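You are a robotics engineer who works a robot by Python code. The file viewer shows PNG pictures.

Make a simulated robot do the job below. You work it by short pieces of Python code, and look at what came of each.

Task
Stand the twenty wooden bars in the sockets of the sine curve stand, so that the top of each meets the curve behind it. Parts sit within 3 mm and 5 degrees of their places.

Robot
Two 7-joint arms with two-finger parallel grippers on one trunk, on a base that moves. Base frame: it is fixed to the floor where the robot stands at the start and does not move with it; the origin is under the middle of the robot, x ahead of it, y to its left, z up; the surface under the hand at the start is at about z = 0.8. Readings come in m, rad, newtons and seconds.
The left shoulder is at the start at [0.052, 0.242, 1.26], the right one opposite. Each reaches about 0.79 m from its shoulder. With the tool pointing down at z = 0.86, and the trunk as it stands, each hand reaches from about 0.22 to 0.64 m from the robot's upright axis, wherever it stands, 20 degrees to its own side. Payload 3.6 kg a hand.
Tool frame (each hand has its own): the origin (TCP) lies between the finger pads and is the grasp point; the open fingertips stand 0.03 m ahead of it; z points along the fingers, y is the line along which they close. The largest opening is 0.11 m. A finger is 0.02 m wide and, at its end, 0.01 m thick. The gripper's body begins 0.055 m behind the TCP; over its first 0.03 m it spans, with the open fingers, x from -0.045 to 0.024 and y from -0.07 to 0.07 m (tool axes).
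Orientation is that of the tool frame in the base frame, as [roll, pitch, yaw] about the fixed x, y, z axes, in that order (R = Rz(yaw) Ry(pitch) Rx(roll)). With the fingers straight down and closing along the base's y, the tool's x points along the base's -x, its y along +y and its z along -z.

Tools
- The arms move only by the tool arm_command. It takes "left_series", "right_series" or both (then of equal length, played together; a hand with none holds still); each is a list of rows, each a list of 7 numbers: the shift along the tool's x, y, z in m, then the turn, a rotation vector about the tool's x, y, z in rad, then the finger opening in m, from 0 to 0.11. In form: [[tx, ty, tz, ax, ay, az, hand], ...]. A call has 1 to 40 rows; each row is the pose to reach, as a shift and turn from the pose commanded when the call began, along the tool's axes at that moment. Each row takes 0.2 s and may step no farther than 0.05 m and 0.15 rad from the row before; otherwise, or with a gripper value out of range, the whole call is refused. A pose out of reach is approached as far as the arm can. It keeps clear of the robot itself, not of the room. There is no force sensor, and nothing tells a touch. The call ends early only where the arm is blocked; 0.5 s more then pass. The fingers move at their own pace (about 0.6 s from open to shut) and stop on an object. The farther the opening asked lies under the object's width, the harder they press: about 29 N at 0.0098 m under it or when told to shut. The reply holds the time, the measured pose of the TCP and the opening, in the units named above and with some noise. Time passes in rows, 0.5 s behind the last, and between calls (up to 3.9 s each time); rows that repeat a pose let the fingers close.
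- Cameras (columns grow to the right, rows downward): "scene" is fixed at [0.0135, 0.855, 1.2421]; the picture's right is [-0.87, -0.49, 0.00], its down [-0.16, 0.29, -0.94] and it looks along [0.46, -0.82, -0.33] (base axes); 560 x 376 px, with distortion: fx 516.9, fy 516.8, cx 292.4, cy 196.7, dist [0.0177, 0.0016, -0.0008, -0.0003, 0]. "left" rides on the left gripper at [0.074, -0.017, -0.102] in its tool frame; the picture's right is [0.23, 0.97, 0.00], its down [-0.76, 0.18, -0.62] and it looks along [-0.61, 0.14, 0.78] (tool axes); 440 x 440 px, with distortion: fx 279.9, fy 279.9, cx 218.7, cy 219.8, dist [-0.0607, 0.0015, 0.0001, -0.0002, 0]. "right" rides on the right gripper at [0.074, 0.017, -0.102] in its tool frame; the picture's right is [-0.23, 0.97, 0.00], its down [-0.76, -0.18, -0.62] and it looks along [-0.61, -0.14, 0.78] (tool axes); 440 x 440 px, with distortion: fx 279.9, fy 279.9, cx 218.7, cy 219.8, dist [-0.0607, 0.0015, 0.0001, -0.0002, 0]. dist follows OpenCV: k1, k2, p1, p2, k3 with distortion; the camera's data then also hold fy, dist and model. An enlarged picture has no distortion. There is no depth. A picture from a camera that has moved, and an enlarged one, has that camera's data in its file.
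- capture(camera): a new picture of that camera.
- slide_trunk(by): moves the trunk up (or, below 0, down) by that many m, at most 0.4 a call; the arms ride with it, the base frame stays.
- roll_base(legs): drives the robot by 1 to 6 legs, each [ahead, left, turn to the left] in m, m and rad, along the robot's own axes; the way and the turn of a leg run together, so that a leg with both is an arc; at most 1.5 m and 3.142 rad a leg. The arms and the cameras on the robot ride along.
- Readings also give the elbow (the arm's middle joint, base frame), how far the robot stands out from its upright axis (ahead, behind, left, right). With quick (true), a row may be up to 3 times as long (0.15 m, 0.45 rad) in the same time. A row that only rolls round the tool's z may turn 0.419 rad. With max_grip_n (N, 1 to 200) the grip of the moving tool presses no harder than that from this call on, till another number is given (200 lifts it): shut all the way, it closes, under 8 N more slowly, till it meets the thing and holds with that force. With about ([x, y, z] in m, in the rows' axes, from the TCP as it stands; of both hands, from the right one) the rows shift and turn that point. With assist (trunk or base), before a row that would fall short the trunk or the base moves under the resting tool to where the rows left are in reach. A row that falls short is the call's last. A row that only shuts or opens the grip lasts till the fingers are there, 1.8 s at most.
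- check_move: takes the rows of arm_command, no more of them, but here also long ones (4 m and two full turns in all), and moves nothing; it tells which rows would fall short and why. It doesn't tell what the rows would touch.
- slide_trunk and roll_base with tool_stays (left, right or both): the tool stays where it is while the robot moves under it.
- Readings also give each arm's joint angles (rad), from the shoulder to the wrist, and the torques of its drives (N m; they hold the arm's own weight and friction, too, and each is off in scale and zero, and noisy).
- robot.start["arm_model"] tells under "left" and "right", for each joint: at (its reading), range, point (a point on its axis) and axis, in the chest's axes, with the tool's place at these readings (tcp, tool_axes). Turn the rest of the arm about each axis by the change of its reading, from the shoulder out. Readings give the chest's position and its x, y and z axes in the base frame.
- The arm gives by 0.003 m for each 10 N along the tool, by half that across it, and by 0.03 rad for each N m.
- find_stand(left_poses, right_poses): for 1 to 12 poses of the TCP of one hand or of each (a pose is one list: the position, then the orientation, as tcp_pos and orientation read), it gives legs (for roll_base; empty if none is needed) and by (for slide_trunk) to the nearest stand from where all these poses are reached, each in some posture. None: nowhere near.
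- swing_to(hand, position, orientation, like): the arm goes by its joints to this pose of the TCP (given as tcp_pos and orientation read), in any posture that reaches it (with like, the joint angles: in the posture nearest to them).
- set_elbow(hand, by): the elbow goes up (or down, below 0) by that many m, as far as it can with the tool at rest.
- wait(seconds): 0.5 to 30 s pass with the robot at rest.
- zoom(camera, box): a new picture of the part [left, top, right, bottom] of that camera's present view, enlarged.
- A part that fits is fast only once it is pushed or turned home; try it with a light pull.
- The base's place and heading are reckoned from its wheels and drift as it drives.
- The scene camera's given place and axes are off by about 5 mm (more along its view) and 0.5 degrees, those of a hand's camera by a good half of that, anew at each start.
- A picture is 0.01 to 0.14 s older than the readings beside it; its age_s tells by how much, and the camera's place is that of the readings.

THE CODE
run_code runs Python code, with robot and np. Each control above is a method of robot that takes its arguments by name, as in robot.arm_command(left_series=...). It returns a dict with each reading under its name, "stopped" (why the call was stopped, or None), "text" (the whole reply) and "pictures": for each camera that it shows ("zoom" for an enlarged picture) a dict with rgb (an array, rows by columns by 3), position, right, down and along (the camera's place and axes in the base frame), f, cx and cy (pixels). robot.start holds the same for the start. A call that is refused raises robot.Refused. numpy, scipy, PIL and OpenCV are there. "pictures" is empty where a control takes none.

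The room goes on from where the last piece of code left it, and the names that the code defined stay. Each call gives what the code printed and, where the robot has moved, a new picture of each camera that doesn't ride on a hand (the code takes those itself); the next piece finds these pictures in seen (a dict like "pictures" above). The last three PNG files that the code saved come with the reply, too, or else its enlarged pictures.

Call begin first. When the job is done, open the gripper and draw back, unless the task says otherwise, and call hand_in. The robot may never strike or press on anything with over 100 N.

Request:
begin()

```text
The code runs in /workdir/runs/start0.
t: 0.0
left_tcp_pos: [0.3635, 0.3545, 1.2058]
left_orientation: [-3.141, -0.001, -3.139]
left_gripper_width: 0.1098
left_joint angles: [1.772, 1.279, -1.227, 2.066, 2.843, -2.539, 1.859]
left_joint torques: [11.48, -0.87, 4.16, -2.02, -0.03, 0.0, 0.01]
left_elbow: [0.1662, 0.5326, 1.2854]
right_tcp_pos: [0.4109, -0.0363, 1.2231]
right_orientation: [3.141, 0.001, 3.142]
right_gripper_width: 0.11
right_joint angles: [2.208, 0.312, -1.744, 1.7, -1.634, 1.836, -2.393]
right_joint torques: [14.97, 0.4, 6.86, -2.0, 0.1, 0.0, -0.01]
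right_elbow: [0.3152, -0.3085, 1.4139]
trunk travel left (down, up): [-0.375, 0.388]
robot x, y, heading: [0.0025, 0.0003, 0.002]
stands out: [0.469, 0.271, 0.603, 0.371]
chest position: [0.0332, 0.0004, 1.2616]
chest axes: [[0.996, 0.0, -0.0891], [0.0, 1.0, -0.0002], [0.0891, 0.0002, 0.996]]
at 0 s; pictures: scene
```

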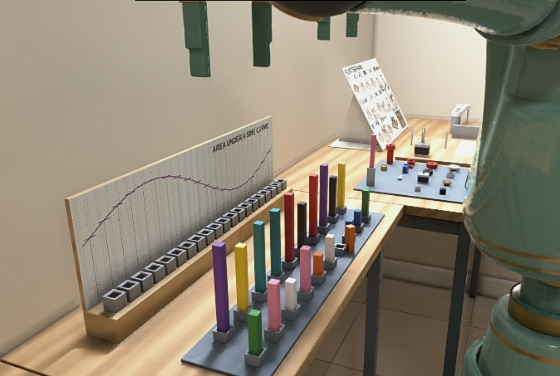

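```python
from PIL import Image
import cv2, json
print({k:v for k,v in robot.start.items() if k not in('pictures','text')})
def save(p,name,scale=1):
    im=Image.fromarray(p['rgb'])
    if scale!=1: im=im.resize((int(im.width*scale),int(im.height*scale)),Image.LANCZOS)
    im.save(name)
L=robot.capture(camera='left'); R=robot.capture(camera='right')
print(L.keys()); print({k:v for k,v in L['pictures']['left'].items() if k!='rgb'})
save(L['pictures']['left'],'l.png',2); save(R['pictures']['right'],'r.png',2)
z=robot.zoom(camera='scene',box=[40,100,400,376])
print(z['pictures']['zoom']['rgb'].shape)
save(z['pictures']['zoom'],'z.png')
```

```text
{'stopped': None, 't': 0.0, 'left_tcp_pos': [0.3635, 0.3545, 1.2058], 'left_orientation': [-3.141, -0.001, -3.139], 'left_gripper_width': 0.1098, 'left_joint angles': [1.772, 1.279, -1.227, 2.066, 2.843, -2.539, 1.859], 'left_joint torques': [11.48, -0.87, 4.16, -2.02, -0.03, 0.0, 0.01], 'left_elbow': [0.1662, 0.5326, 1.2854], 'right_tcp_pos': [0.4109, -0.0363, 1.2231], 'right_orientation': [3.141, 0.001, 3.142], 'right_gripper_width': 0.11, 'right_joint angles': [2.208, 0.312, -1.744, 1.7, -1.634, 1.836, -2.393], 'right_joint torques': [14.97, 0.4, 6.86, -2.0, 0.1, 0.0, -0.01], 'right_elbow': [0.3152, -0.3085, 1.4139], 'trunk travel left (down, up)': [-0.375, 0.388], 'robot x, y, heading': [0.0025, 0.0003, 0.002], 'stands out': [0.469, 0.271, 0.603, 0.371], 'chest position': [0.0332, 0.0004, 1.2616], 'chest axes': [[0.996, 0.0, -0.0891], [0.0, 1.0, -0.0002], [0.0891, 0.0002, 0.996]], 'arm_model': {'left': {'at': [1.77221, 1.27968, -1.22679, 2.06717, 2.84332, -2.54015, 1.85912], 'range': [[-1.15192, 2.96706], [-0.40143, 2.56563], [-2.56563, 2.56563], [0.03491, 2.51327], [-2.86234, 2.86234], [-2.86234, 2.86234], [-3.00197, 3.00197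]], 'point': [[0.0194, 0.1735, 0.0003], [0.0194, 0.2415, 0.0003], [0.0457, 0.3312, 0.0057], [0.1309, 0.5325, 0.0332], [0.2032, 0.4894, 0.0806], [0.3175, 0.3535, 0.1633], [0.3224, 0.3535, 0.1085]], 'axis': [[0.0, -1.0, -0.0002], [-0.2006, -0.0002, 0.9797], [-0.2811, -0.9579, -0.0577], [0.5053, -0.0966, -0.8575], [-0.5836, 0.6938, -0.4221], [-0.8719, 0.2454, 0.4238], [-0.0895, 0.0001, 0.996]], 'slides': [False, False, False, False, False, False, False], 'tcp': [0.3345, 0.3535, -0.0259], 'tool_axes': [[-0.996, -0.0011, -0.0895], [-0.0011, 1.0, -0.0002], [0.0895, -0.0001, -0.996]]}, 'right': {'at': [2.20697, 0.31294, -1.74358, 1.70065, -1.63415, 1.83644, -2.39354], 'range': [[-1.15192, 2.96706], [-0.40143, 2.56563], [-2.56563, 2.56563], [0.03491, 2.51327], [-2.86234, 2.86234], [-2.86234, 2.86234], [-3.00197, 3.00197]], 'point': [[0.0194, -0.1739, 0.0002], [0.0194, -0.2419, 0.0002], [0.091, -0.2707, 0.0531], [0.2682, -0.3107, 0.1779], [0.3141, -0.2267, 0.1915], [0.3619, -0.0369, 0.1853], [0.3668, -0.0369, 0.1306]], 'axis': [[0.0, -1.0, -0.0002], [0.5945, 0.0001, -0.8041], [0.765, -0.308, 0.5656], [-0.5431, 0.1635, 0.8236], [0.2441, 0.9692, -0.0314], [-0.5424, 0.6348, -0.5502], [0.0887, 0.0004, -0.9961]], 'slides': [False, False, False, False, False, False, False], 'tcp': [0.3788, -0.0368, -0.0039], 'tool_axes': [[-0.9961, -0.0002, -0.0887], [-0.0002, 1.0, 0.0003], [0.0887, 0.0004, -0.9961]]}}}
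dict_keys(['stopped', 'text', 'taken', 'pictures'])
{'position': array([0.2886, 0.3372, 1.3098]), 'right': array([-2.282e-01,  9.736e-01, -6.000e-04]), 'down': array([0.7616, 0.1788, 0.6229]), 'along': array([ 0.6065,  0.1416, -0.7824]), 'f': 279.9, 'cx': 218.7, 'cy': 219.8, 'fy': 279.9, 'dist': array([-0.0607,  0.0015,  0.0001, -0.0002,  0.    ]), 'model': 'radial', 'age_s': 0.019}
(375, 560, 3)
at 0 s; pictures: l.png, r.png, z.png
```

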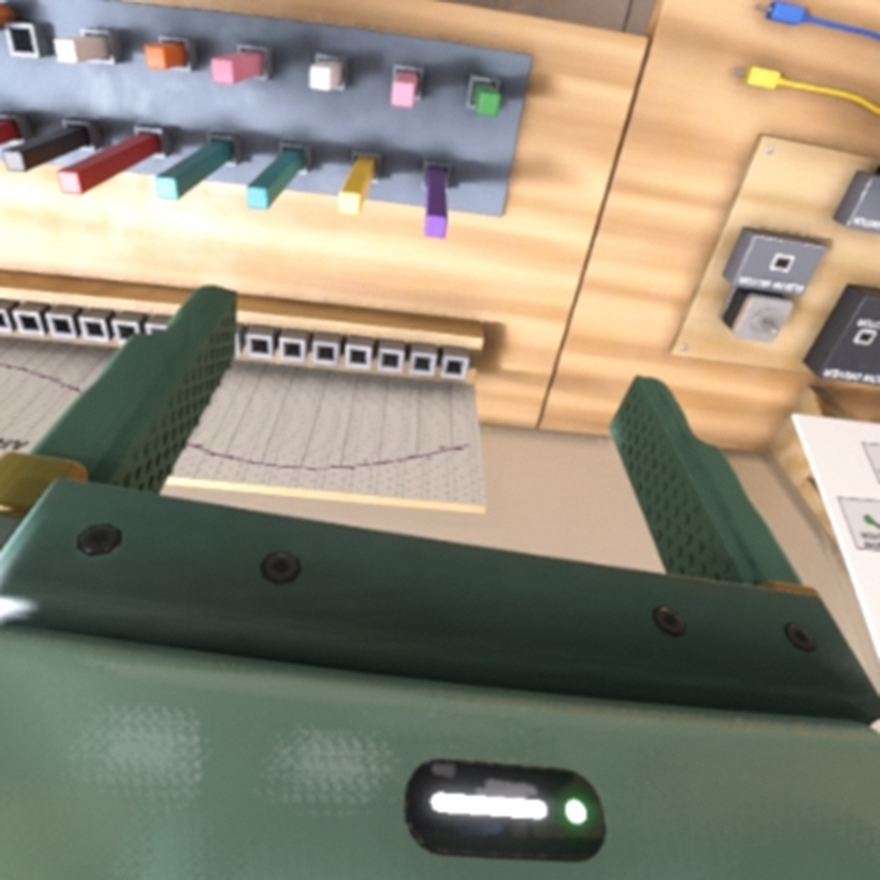

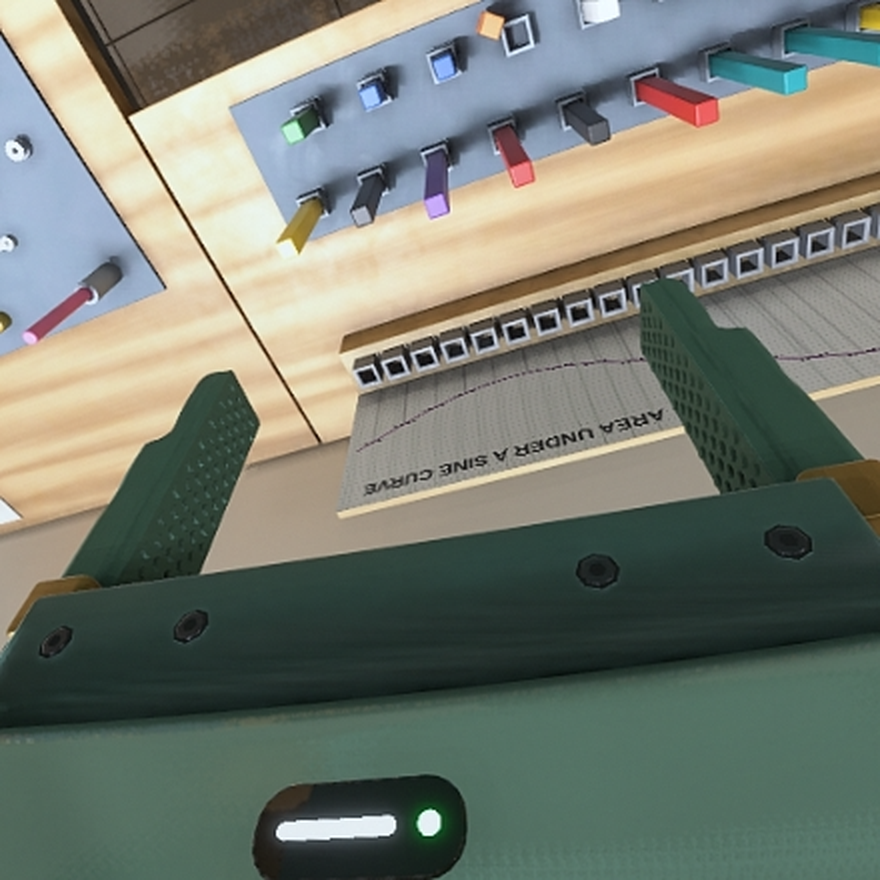

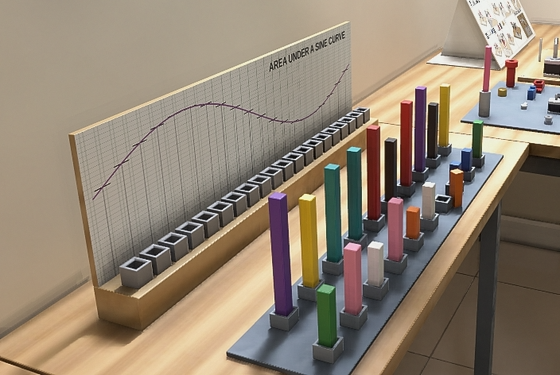

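```python
z=robot.zoom(camera='scene',box=[280,150,400,290]); save(z['pictures']['zoom'],'z1.png',2)
print({k:v for k,v in z['pictures']['zoom'].items() if k!='rgb'}, z['pictures']['zoom']['rgb'].shape)
z=robot.zoom(camera='right',box=[180,0,330,110]); save(z['pictures']['zoom'],'z2.png',2)
print({k:v for k,v in z['pictures']['zoom'].items() if k!='rgb'}, z['pictures']['zoom']['rgb'].shape)
z=robot.zoom(camera='scene',box=[60,170,200,350]); save(z['pictures']['zoom'],'z3.png',2)
print(z['text'])
```

```text
{'position': array([0.0135, 0.855 , 1.2421]), 'right': array([-0.8743, -0.4855,  0.    ]), 'down': array([-0.1612,  0.2903, -0.9432]), 'along': array([ 0.4579, -0.8246, -0.3321]), 'f': 1386.7, 'cx': 152.3, 'cy': 125.1, 'age_s': 0.104} (375, 560, 3)
{'position': array([ 0.3363, -0.019 ,  1.327 ]), 'right': array([2.257e-01, 9.742e-01, 1.000e-04]), 'down': array([ 0.7619, -0.1766,  0.6231]), 'along': array([ 0.607 , -0.1407, -0.7822]), 'f': 781.0, 'cx': 112.4, 'cy': 679.1, 'age_s': 0.019} (440, 440, 3)
2.09 times; it has an f, cx and cy of its own
at 0 s; pictures: z1.png, z2.png, z3.png
```

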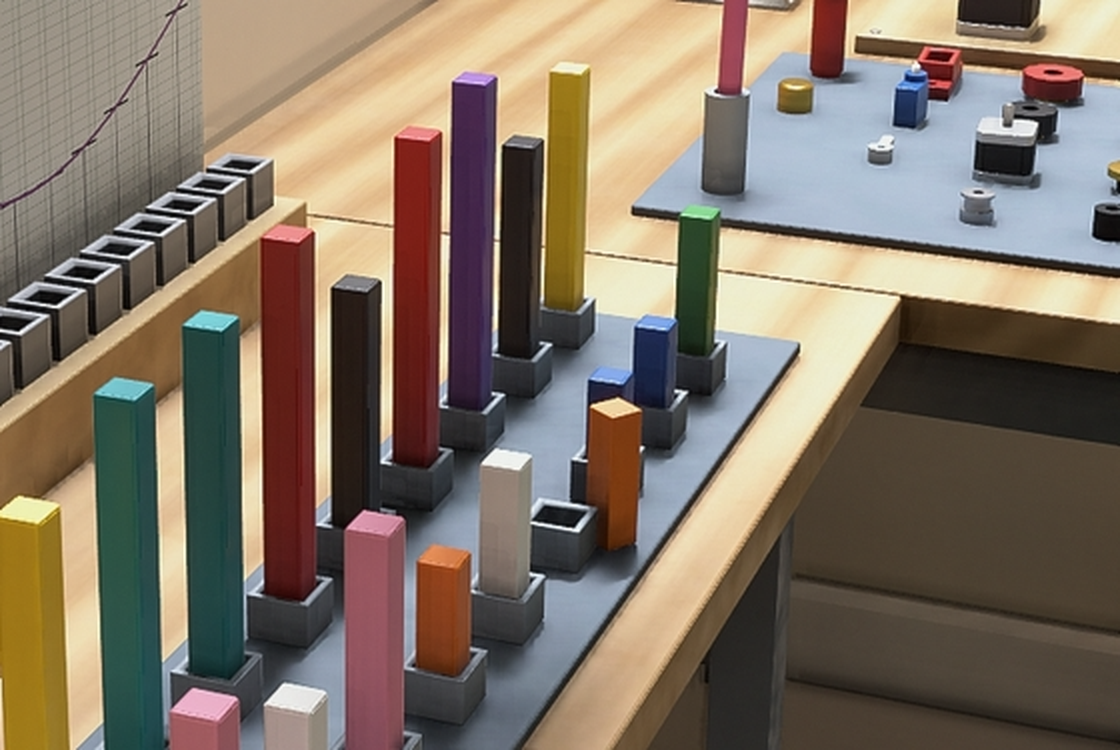

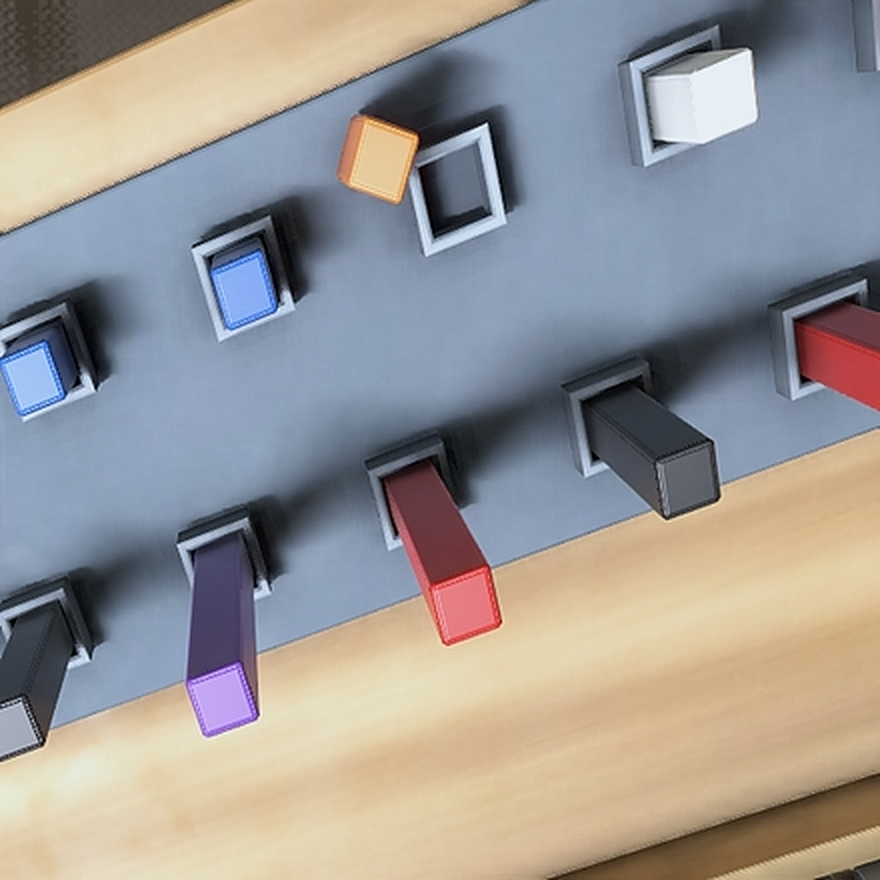

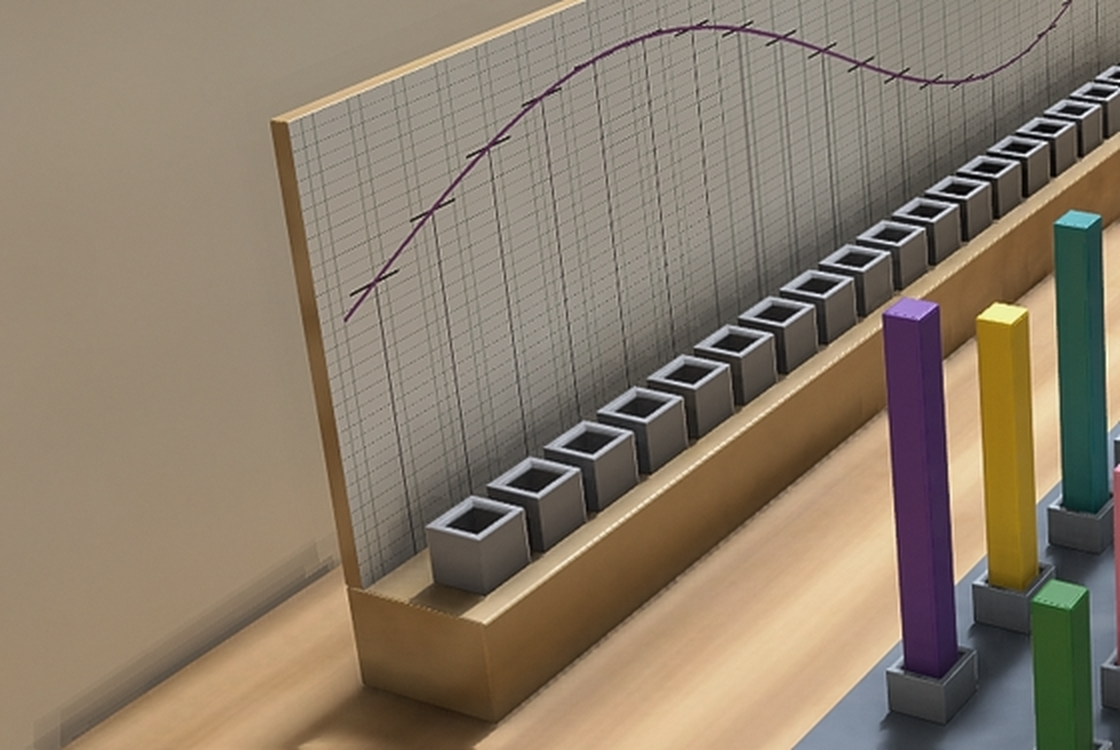

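```python
from scipy.spatial.transform import Rotation as Rot
from scipy.optimize import least_squares
np.set_printoptions(precision=4,suppress=True,linewidth=160)
def KD(p):
    K=np.array([[p['f'],0,p['cx']],[0,p.get('fy',p['f']),p['cy']],[0,0,1.]])
    D=np.array(p.get('dist',np.zeros(5)),float)
    return K,D
def camR(p):
    M=np.array([p['right'],p['down'],p['along']]).T
    u,s,vt=np.linalg.svd(M); return u@vt
def proj(p,P):
    P=np.atleast_2d(np.array(P,float)); K,D=KD(p)
    Pc=(P-p['position'])@camR(p)
    uv,_=cv2.projectPoints(Pc,np.zeros(3),np.zeros(3),K,D)
    return uv.reshape(-1,2)
def ray(p,uv):
    K,D=KD(p)
    n=cv2.undistortPoints(np.array(uv,float).reshape(-1,1,2),K,D).reshape(-1,2)
    d=np.c_[n,np.ones(len(n))]@camR(p).T
    return d/np.linalg.norm(d,axis=1,keepdims=True)
def onplane(p,uv,axis,val):
    d=ray(p,uv); o=np.array(p['position'])
    t=(val-o[axis])/d[:,axis]
    return o+d*t[:,None]
def tri(obs):
    A=np.zeros((3,3));b=np.zeros(3)
    for p,uv in obs:
        d=ray(p,uv)[0];M=np.eye(3)-np.outer(d,d);A+=M;b+=M@np.array(p['position'])
    P=np.linalg.solve(A,b)
    return P,[np.round(proj(p,P)[0]-uv,1) for p,uv in obs]
S0=robot.start['pictures']['scene'];L0=L['pictures']['left'];R0=R['pictures']['right']
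h=lambda u,v:np.array([u/2-.25,v/2-.25])
print('purple top',tri([(S0,(219,244)),(L0,h(435,227))]))
print('green top',tri([(S0,(255,313)),(L0,h(487,101))]))
print('sock1',tri([(S0,(114,294)),(L0,h(454,366))]))
print('sock20',tri([(S0,(279,180)),(R0,h(367,374))]))
print('board top L',tri([(S0,(68,198)),(L0,h(485,506))]))
print('board top R',tri([(S0,(270,116)),(R0,h(339,514))]))
print('yellow top',tri([(S0,(341,163)),(R0,h(289,245))]))
print('green2 top',tri([(S0,(365,189)),(R0,h(294,131))]))
print('red top',tri([(S0,(289,193)),(R0,h(706,110)),(L0,h(71,181))]))
print('plate corner',tri([(S0,(181,361)),(L0,h(504,214))]))
print(onplane(L0,[h(646,37),h(540,428),h(529,57)],2,0.8))
```

```text
purple top (array([0.3974, 0.3608, 0.9585]), [array([0.4, 0.1]), array([0.1, 0.4])])
green top (array([0.3304, 0.3804, 0.8856]), [array([0.6, 0.1]), array([0.1, 0.6])])
sock1 (array([0.5453, 0.4128, 0.8684]), [array([1.3, 0.6]), array([0.3, 1. ])])
sock20 (array([ 0.6006, -0.1468,  0.873 ]), [array([2. , 0.8]), array([1.5, 2.2])])
board top L (array([0.5738, 0.4409, 1.015 ]), [array([1.9, 1.4]), array([0.5, 1.9])])
board top R (array([ 0.6371, -0.1677,  1.0174]), [array([1.5, 1. ]), array([1.3, 2.2])])
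yellow top (array([ 0.4474, -0.151 ,  0.9359]), [array([1.3, 0.2]), array([1.3, 1.7])])
green2 top (array([ 0.3829, -0.1322,  0.8924]), [array([0.9, 0. ]), array([0.9, 1.2])])
red top (array([0.4201, 0.1308, 0.9521]), [array([1.1, 2.4]), array([3.3, 1.5]), array([-3.7,  0.1])])
plate corner (array([0.4182, 0.4265, 0.8115]), [array([0.6, 0.1]), array([0.1, 0.5])])
[[0.2661 0.4942 0.8   ]
 [0.6398 0.5394 0.8   ]
 [0.301  0.4118 0.8   ]]
at 0 s; pictures: none, as the robot has not moved
```

```python
import datetime,time
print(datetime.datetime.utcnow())
Rdown=np.diag([-1.,1,-1])
def Rtool(tilt,yaw,roll=0):
    return Rot.from_euler('z',yaw,degrees=True).as_matrix()@Rot.from_euler('y',-tilt,degrees=True).as_matrix()@Rdown@Rot.from_euler('z',roll,degrees=True).as_matrix()
def pose(r,hand):
    return np.array(r[hand+'_tcp_pos']),Rot.from_euler('xyz',r[hand+'_orientation']).as_matrix()
rs=[robot.wait(seconds=0.5) for i in range(6)]
for r in rs: print(r['t'],r['left_tcp_pos'],r['left_orientation'],r['right_tcp_pos'],r['right_orientation'],r['left_gripper_width'])
last=rs[-1]
def relrow(p0,R0_,p,R,g):
    return list(R0_.T@(np.array(p)-p0))+list(Rot.from_matrix(R0_.T@R).as_rotvec())+[g]
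def chk(hand,poses):
    p0,Rr=pose(last,hand)
    rows=[relrow(p0,Rr,p,R,0.05) for p,R in poses]
    return robot.check_move(**{hand+'_series':rows})['text']
for hand in ['left','right']:
  for P in [(0.535,0.413,0.92),(0.565,0.13,0.92),(0.59,-0.147,0.92),(0.32,0.38,0.88),(0.35,0.13,0.86),(0.375,-0.13,0.88)]:
    print(hand,P,chk(hand,[(P,Rtool(35,5.6))]))
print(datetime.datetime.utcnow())
```

```text
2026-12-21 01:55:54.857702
0.5 [0.3635, 0.3544, 1.2058] [-3.141, -0.001, -3.139] [0.4109, -0.0363, 1.2232] [3.141, 0.001, 3.142] 0.1098
1.0 [0.3635, 0.3544, 1.2058] [-3.141, -0.001, -3.139] [0.4109, -0.0363, 1.2231] [3.141, 0.001, 3.142] 0.1098
1.5 [0.3635, 0.3545, 1.2058] [-3.141, -0.001, -3.139] [0.4109, -0.0362, 1.2231] [3.141, 0.001, 3.142] 0.1098
2.0 [0.3635, 0.3545, 1.2058] [-3.141, -0.001, -3.139] [0.4109, -0.0363, 1.2231] [3.141, 0.001, 3.142] 0.1098
2.5 [0.3635, 0.3545, 1.2058] [-3.141, -0.001, -3.139] [0.4109, -0.0363, 1.2231] [3.141, 0.001, 3.142] 0.1098
3.1 [0.3635, 0.3545, 1.2058] [-3.141, -0.001, -3.139] [0.4109, -0.0363, 1.2231] [3.141, 0.001, 3.142] 0.1098
left (0.535, 0.413, 0.92) every row is in reach
left (0.565, 0.13, 0.92) every row is in reach
left (0.59, -0.147, 0.92) left hand would fall short: row 1 (row 1: the arm would meet the other arm; short by 0.286 m and 0.297 rad; no clear posture reaches the last pose from here; it does with the base 0.1 m ahead and 0.0 to the left; with assist the robot looks for a place from which the rows are in reach)
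left (0.32, 0.38, 0.88) every row is in reach
left (0.35, 0.13, 0.86) every row is in reach
left (0.375, -0.13, 0.88) every row is in reach
right (0.535, 0.413, 0.92) right hand would fall short: row 1 (row 1: joint 2 at its end (1 is at the shoulder); short by 0.276 m and 0.314 rad; no clear posture reaches the last pose from here; it does with the base 0.0 m ahead and 0.3 to the left; with assist the robot looks for a place from which the rows are in reach)
right (0.565, 0.13, 0.92) every row is in reach
right (0.59, -0.147, 0.92) every row is in reach
right (0.32, 0.38, 0.88) right hand would fall short: row 1 (row 1: joint 2 at its end (1 is at the shoulder); short by 0.232 m and 0.262 rad; no clear posture reaches the last pose from here; it does with the base 0.0 m ahead and 0.3 to the left; with assist the robot looks for a place from which the rows are in reach)
right (0.35, 0.13, 0.86) every row is in reach
right (0.375, -0.13, 0.88) right hand would fall short: row 1 (row 1: joint 3, 5 at its end (1 is at the shoulder); short by 0.057 m and 0.087 rad; another posture of the arm reaches the last pose; with assist the robot looks for a place from which the rows are in reach)
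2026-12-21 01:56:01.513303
at 3 s; pictures: scene
```

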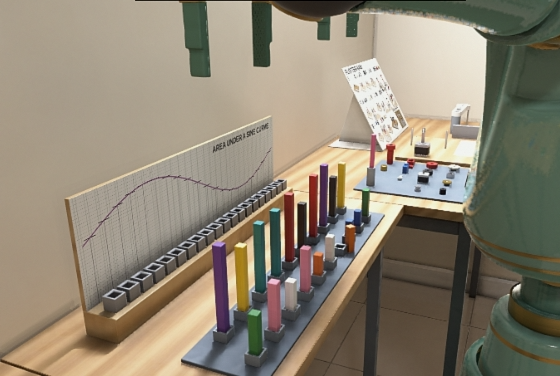

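```python
from scipy.spatial.transform import Slerp
cmd={h_:pose(last,h_) for h_ in('left','right')}
grip={'left':0.11,'right':0.11}
def path_rows(hand,wps,step=0.035,astep=0.11,g=None):
    p0,Rc=cmd[hand]; rows=[]; pp,Rp=p0,Rc
    g=grip[hand] if g is None else g
    for w in wps:
        p,R=np.array(w[0],float),w[1]
        st=w[2] if len(w)>2 else step
        rv=Rot.from_matrix(Rp.T@R).as_rotvec()
        n=max(1,int(np.ceil(max(np.linalg.norm(p-pp)/st,np.linalg.norm(rv)/astep)-1e-6)))
        for i in range(1,n+1):
            t=i/n
            rows.append((pp+(p-pp)*t,Rp@Rot.from_rotvec(rv*t).as_matrix(),g))
        pp,Rp=p,R
    return rows
def go(hand,wps,step=0.035,astep=0.11,g=None,check=True,verbose=False,**kw):
    global last
    rows=path_rows(hand,wps,step,astep,g)
    while rows:
        ch,rows=rows[:40],rows[40:]
        p0,Rc=cmd[hand]
        rr=[[float(x) for x in relrow(p0,Rc,p,R,gg)] for p,R,gg in ch]
        if check:
            t=robot.check_move(**{hand+'_series':rr})['text']
            if 'every row is in reach' not in t: raise RuntimeError(t)
        r=robot.arm_command(**{hand+'_series':rr},**kw); last=r
        cmd[hand]=(ch[-1][0],ch[-1][1]); grip[hand]=ch[-1][2]
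        pm,Rm=pose(r,hand)
        e=pm-cmd[hand][0]; er=Rot.from_matrix(Rm@cmd[hand][1].T).as_rotvec()
        if verbose: print('err mm',np.round(e*1e3,1),'mrad',np.round(er*1e3,1),'w',r[hand+'_gripper_width'])
        if r['stopped'] or np.linalg.norm(e)>0.006:
            print(r['text']); raise RuntimeError('stopped/off: %s %s'%(r['stopped'],e))
    return r
r=go('right',[((0.36,-0.42,1.22),Rtool(0,-20))],verbose=True)
print(r['text']); print(r['pictures'].keys())
for P in [(0.535,0.413,0.92),(0.565,0.13,0.92),(0.59,-0.147,0.92),(0.59,-0.147,1.02),(0.32,0.38,0.88),(0.35,0.13,0.86),(0.375,-0.13,0.88)]:
    print(P,chk('left',[(P,Rtool(35,5.6))]))
```

```text
Traceback (most recent call last):
  File "code5", line 36, in <module>
    r=go('right',[((0.36,-0.42,1.22),Rtool(0,-20))],verbose=True)
  File "code5", line 27, in go
    if 'every row is in reach' not in t: raise RuntimeError(t)
                                         ^^^^^^^^^^^^^^^^^^^^^
RuntimeError: right hand would fall short: row 12 (row 12: joint 1, 3, 7 at its end (1 is at the shoulder); short by 0.005 m and 0.0 rad; another posture of the arm reaches the last pose; with assist the robot looks for a place from which the rows are in reach)
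at 3 s; pictures: scene
```

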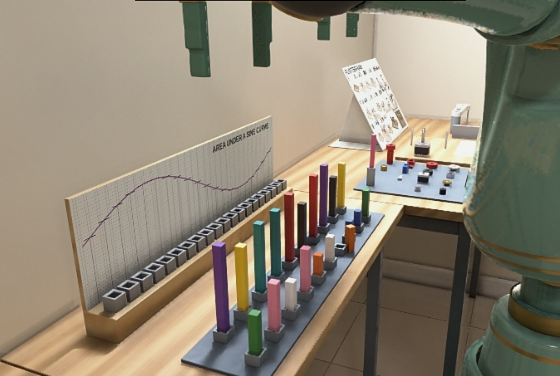

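```python
def can(hand,wps,**k):
    rows=path_rows(hand,wps,step=k.get('step',0.045),astep=0.14)
    p0,Rc=cmd[hand]
    if len(rows)>40:
        rows=[(np.array(w[0]),w[1],grip[hand]) for w in wps]
    return robot.check_move(**{hand+'_series':[[float(x) for x in relrow(p0,Rc,p,R,g)] for p,R,g in rows]})['text']
for P,R in [((0.36,-0.42,1.18),Rtool(0,0)),((0.36,-0.42,1.18),Rtool(20,-20)),((0.40,-0.45,1.15),Rtool(30,0)),((0.30,-0.50,1.15),Rtool(20,-30)),((0.36,-0.45,1.15),Rtool(0,-40)),((0.40,-0.45,1.15),Rtool(0,30))]:
    print(P,can('right',[(P,R)]))
```

```text
(0.36, -0.42, 1.18) right hand would fall short: row 8, 9 (row 8: joint 3, 7 at its end (1 is at the shoulder); short by 0.023 m and 0.0 rad; another posture of the arm reaches the last pose; with assist the robot looks for a place from which the rows are in reach)
(0.36, -0.42, 1.18) every row is in reach
(0.4, -0.45, 1.15) every row is in reach
(0.3, -0.5, 1.15) every row is in reach
(0.36, -0.45, 1.15) every row is in reach
(0.4, -0.45, 1.15) right hand would fall short: row 6, 7, 8, 9, 10 (row 6: joint 7 at its end (1 is at the shoulder); short by 0.03 m and 0.035 rad; another posture of the arm reaches the last pose; with assist the robot looks for a place from which the rows are in reach)
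at 3 s; pictures: scene
```

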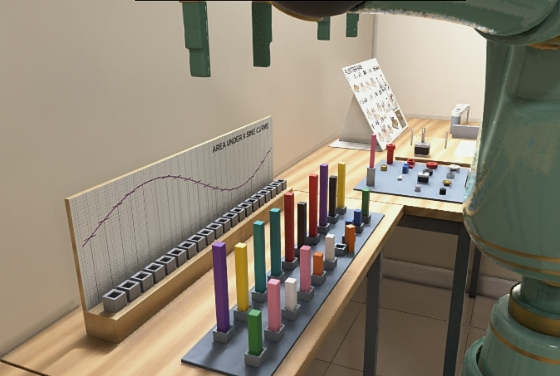

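```python
r=go('right',[((0.36,-0.45,1.17),Rtool(10,-35))],verbose=True)
print(r['text']); print(r['pictures'].keys())
for P in [(0.535,0.413,0.92),(0.565,0.13,0.92),(0.59,-0.147,0.92),(0.59,-0.147,1.02),(0.32,0.38,0.88),(0.35,0.13,0.86),(0.375,-0.13,0.88)]:
    print(P,chk('left',[(P,Rtool(35,5.6))]))
save(robot.capture(camera='right')['pictures']['right'],'r.png',2)
```

```text
err mm [-2.8 -1.9  0.6] mrad [4.9 0.9 0.9] w 0.11
t: 6.1
left_tcp_pos: [0.3616, 0.3536, 1.2049]
left_orientation: [-3.141, -0.001, -3.139]
left_gripper_width: 0.1098
left_joint angles: [1.772, 1.279, -1.227, 2.068, 2.843, -2.539, 1.861]
left_joint torques: [11.93, -1.26, 3.82, -1.82, -0.1, -0.07, 0.09]
left_elbow: [0.1662, 0.5326, 1.2854]
right_tcp_pos: [0.3572, -0.4519, 1.1706]
right_orientation: [3.138, 0.171, 2.531]
right_gripper_width: 0.11
right_joint angles: [2.529, 1.56, -2.107, 2.091, -2.344, 2.225, -2.808]
right_joint torques: [7.12, -9.53, 7.4, 0.02, -0.03, -0.04, -0.04]
right_elbow: [0.083, -0.5539, 1.2721]
right joints allow a turn about the tool's z of: [5.76, -0.175]
trunk travel left (down, up): [-0.375, 0.388]
robot x, y, heading: [0.0025, 0.0003, 0.002]
stands out: [0.418, 0.271, 0.602, 0.618]
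chest position: [0.0328, -0.0001, 1.2616]
chest axes: [[0.9961, 0.0001, -0.0888], [-0.0001, 1.0, 0.0003], [0.0888, -0.0003, 0.9961]]
dict_keys([])
(0.535, 0.413, 0.92) every row is in reach
(0.565, 0.13, 0.92) every row is in reach
(0.59, -0.147, 0.92) left hand would fall short: row 1 (row 1: joint 2 at its end (1 is at the shoulder); short by 0.029 m and 0.035 rad; the last pose is in reach with the trunk moved by -0.15 m; with assist the robot looks for a place from which the rows are in reach)
(0.59, -0.147, 1.02) left hand would fall short: row 1 (row 1: joint 2 at its end (1 is at the shoulder); short by 0.009 m and 0.017 rad; the last pose is in reach with the trunk moved by -0.15 m; with assist the robot looks for a place from which the rows are in reach)
(0.32, 0.38, 0.88) every row is in reach
(0.35, 0.13, 0.86) every row is in reach
(0.375, -0.13, 0.88) every row is in reach
at 6 s; pictures: scene, r.png
```

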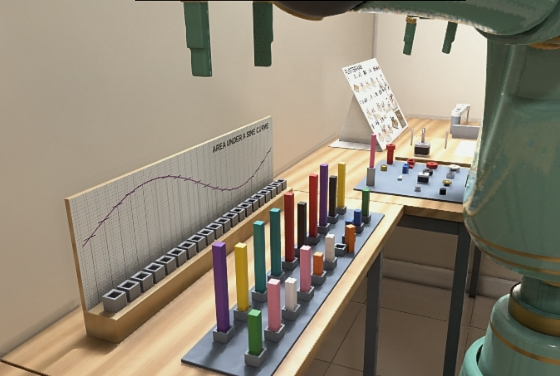

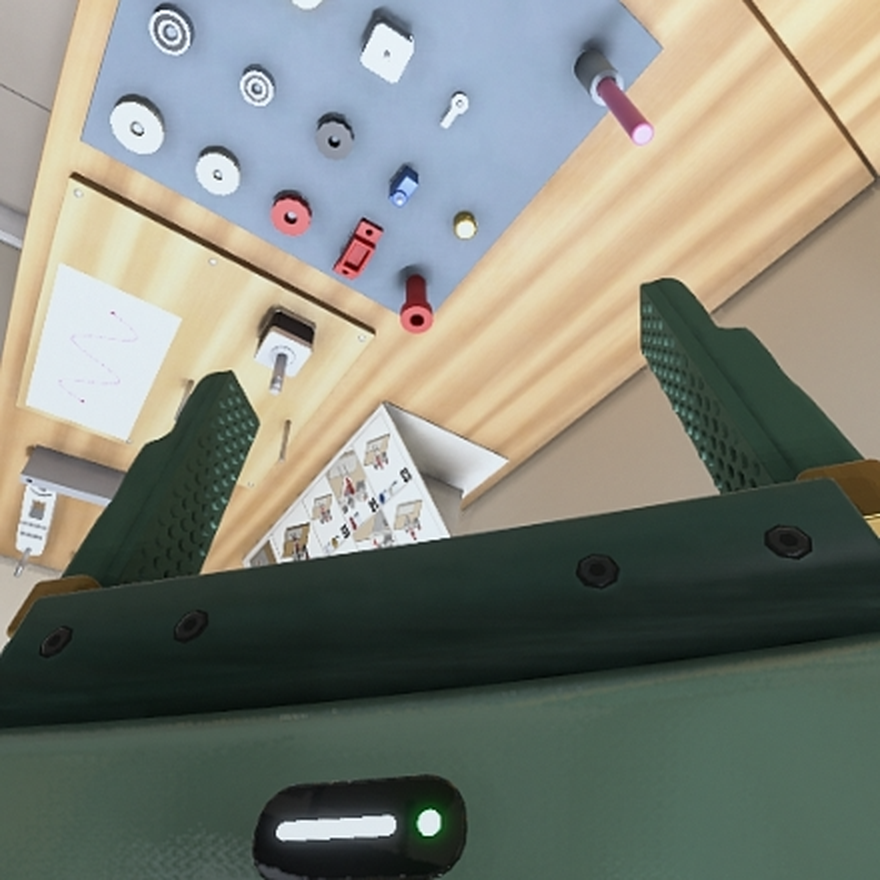

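```python
def rebase(hand,p,R):  # declare that the present commanded pose corresponds to (p,R)
    cmd[hand]=(np.array(p,float),R)
def settle(hand,p,R,tol=0.0004,atol=0.003,n=4,verbose=False):
    global last
    for i in range(n):
        pm,Rm=pose(last,hand)
        e=np.array(p)-pm; er=Rot.from_matrix(Rm.T@R).as_rotvec()
        if verbose: print(' settle',np.round(e*1e3,2),np.round(Rm@er*1e3,1))
        if np.linalg.norm(e)<tol and np.linalg.norm(er)<atol: break
        row=[float(x) for x in list(Rm.T@e)+list(er)+[grip[hand]]]
        last=robot.arm_command(**{hand+'_series':[row,row]})
    pm,Rm=pose(last,hand)
    rebase(hand,p,R)
    return pm-np.array(p),Rot.from_matrix(Rm@R.T).as_rotvec()
def mosaic(cam,box=(0,0,440,270),mag=4):
    full=robot.capture(camera=cam)['pictures'][cam]
    H0,W0=full['rgb'].shape[:2]
    tw,th=W0/mag,H0/mag
    F=full['f']*mag
    K,D=KD(full)
    c=np.array([[box[0],box[1]],[box[2],box[1]],[box[0],box[3]],[box[2],box[3]]],float)
    n=cv2.undistortPoints(c.reshape(-1,1,2),K,D).reshape(-1,2)
    x0,y0=n.min(0);x1,y1=n.max(0)
    W=int((x1-x0)*F);H=int((y1-y0)*F);cx=-x0*F;cy=-y0*F
    acc=np.zeros((H,W,3),np.float32);ws=np.zeros((H,W),np.float32)
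    nx=max(1,int(np.ceil((box[2]-box[0]-tw)/(tw*0.88)))+1);ny=max(1,int(np.ceil((box[3]-box[1]-th)/(th*0.88)))+1)
    for yy in np.linspace(box[1],max(box[1],box[3]-th),ny):
        for xx in np.linspace(box[0],max(box[0],box[2]-tw),nx):
            z=robot.zoom(camera=cam,box=[float(xx),float(yy),float(min(W0,xx+tw)),float(min(H0,yy+th))])['pictures']['zoom']
            s=F/z['f']
            M=np.array([[s,0,cx-s*z['cx']],[0,s,cy-s*z['cy']]])
            hh,ww=z['rgb'].shape[:2]
            wt=np.minimum.outer(np.minimum(np.arange(hh),hh-1-np.arange(hh)),np.minimum(np.arange(ww),ww-1-np.arange(ww))).astype(np.float32)
            w=cv2.warpAffine(wt,M,(W,H))
            acc+=cv2.warpAffine(z['rgb'].astype(np.float32),M,(W,H),flags=cv2.INTER_CUBIC,borderMode=cv2.BORDER_REPLICATE)*w[...,None];ws+=w
    rgb=np.clip(acc/np.maximum(ws,1e-6)[...,None],0,255).astype(np.uint8)
    out={k:full[k] for k in('position','right','down','along')}
    out.update(rgb=rgb,f=F,cx=cx,cy=cy,cam=cam,full=full)
    if cam!='scene': out['tcp']=pose(last,cam)
    return out
P,R_=(0.40,0.27,1.12),Rtool(0,5.6)
r=go('left',[(P,R_)],verbose=True)
print(settle('left',P,R_,verbose=True))
t=time.time();m=mosaic('left');print(time.time()-t,m['rgb'].shape)
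views=[m]; save(m,'m.png')
```

```text
err mm [-2.   0.3 -0.8] mrad [-0.5 -1.1 -0.1] w 0.1098
 settle [ 2.  -0.3  0.8] [0.5 1.1 0.1]
 settle [-0.2  0.3  0. ] [0.5 1.1 0.1]
(array([ 0.0002, -0.0003,  0.    ]), array([-0.0005, -0.0011, -0.0001]))
20.17124629020691 (1173, 1927, 3)
at 9 s; pictures: scene, m.png
```

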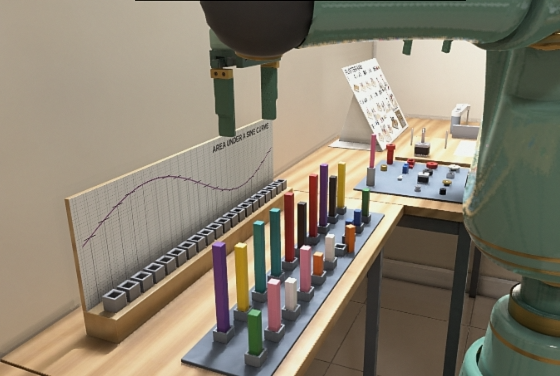

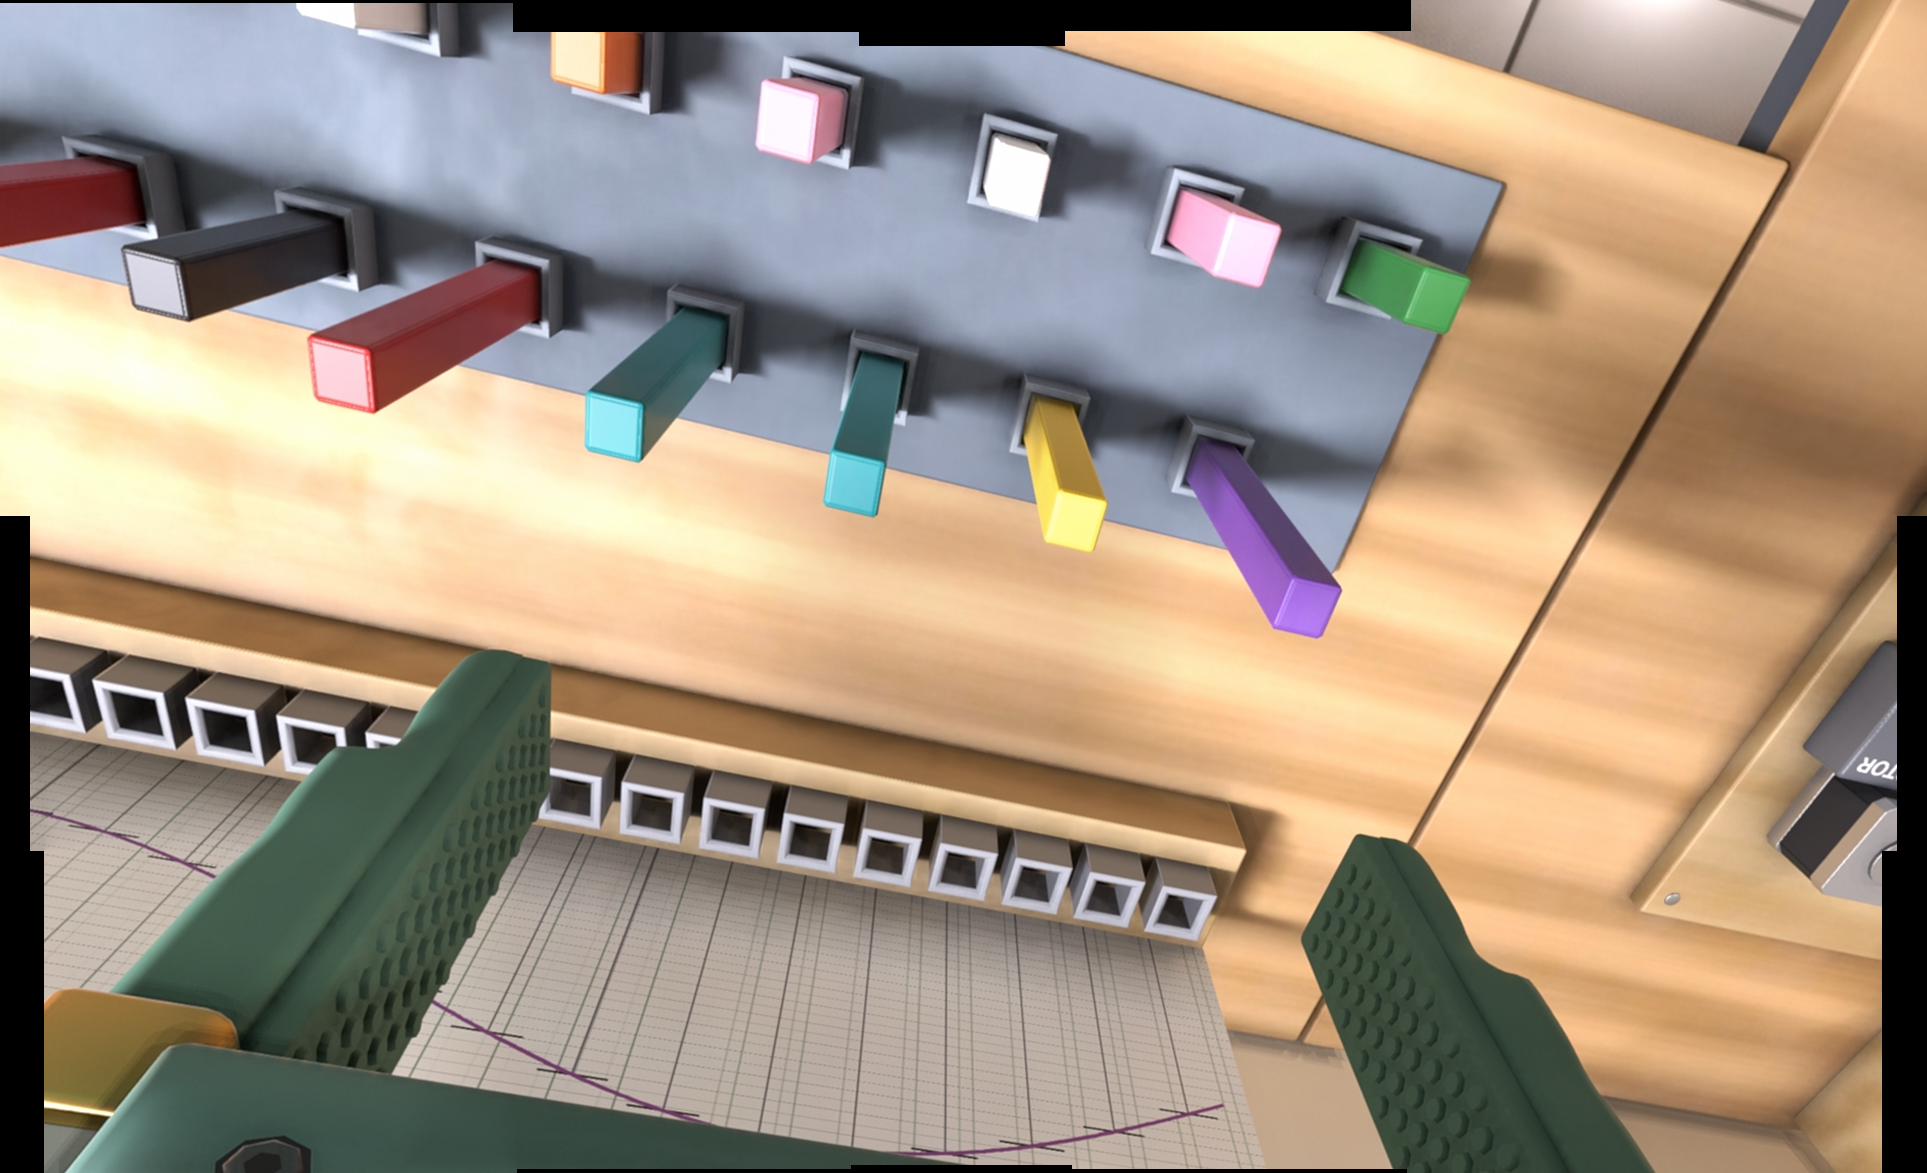

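```python
def look(P,R,box=(0,0,440,270),mag=4,hand='left'):
    go(hand,[(P,R)])
    e=settle(hand,P,R,tol=0.001,atol=0.01,n=1)
    global last
    last=robot.wait(seconds=0.5)
    m=mosaic(hand,box,mag); views.append(m); return m
for i,(P,R_) in enumerate([((0.37,0.10,1.12),Rtool(0,5.6)),((0.39,-0.07,1.12),Rtool(0,5.6)),((0.44,-0.03,1.10),Rtool(20,-25))]):
    m=look(P,R_); save(m,f'm{i}.png'); print(len(views)-1,last['left_tcp_pos'],last['left_joint angles'],last['chest position'])
```

```text
1 [0.3703, 0.1013, 1.1201] [1.696, 0.571, -1.424, 2.096, 2.395, -2.098, 2.347] [0.0332, -0.0002, 1.2602]
2 [0.3897, -0.0682, 1.1202] [1.707, 0.016, -1.452, 1.593, 2.327, -2.082, 2.388] [0.0332, -0.0003, 1.2604]
3 [0.4395, -0.0299, 1.1025] [1.452, 0.199, -1.299, 1.845, 1.82, -2.094, 1.81] [0.032, -0.0009, 1.2625]
at 17 s; pictures: scene, m0.png, m1.png, m2.png
```

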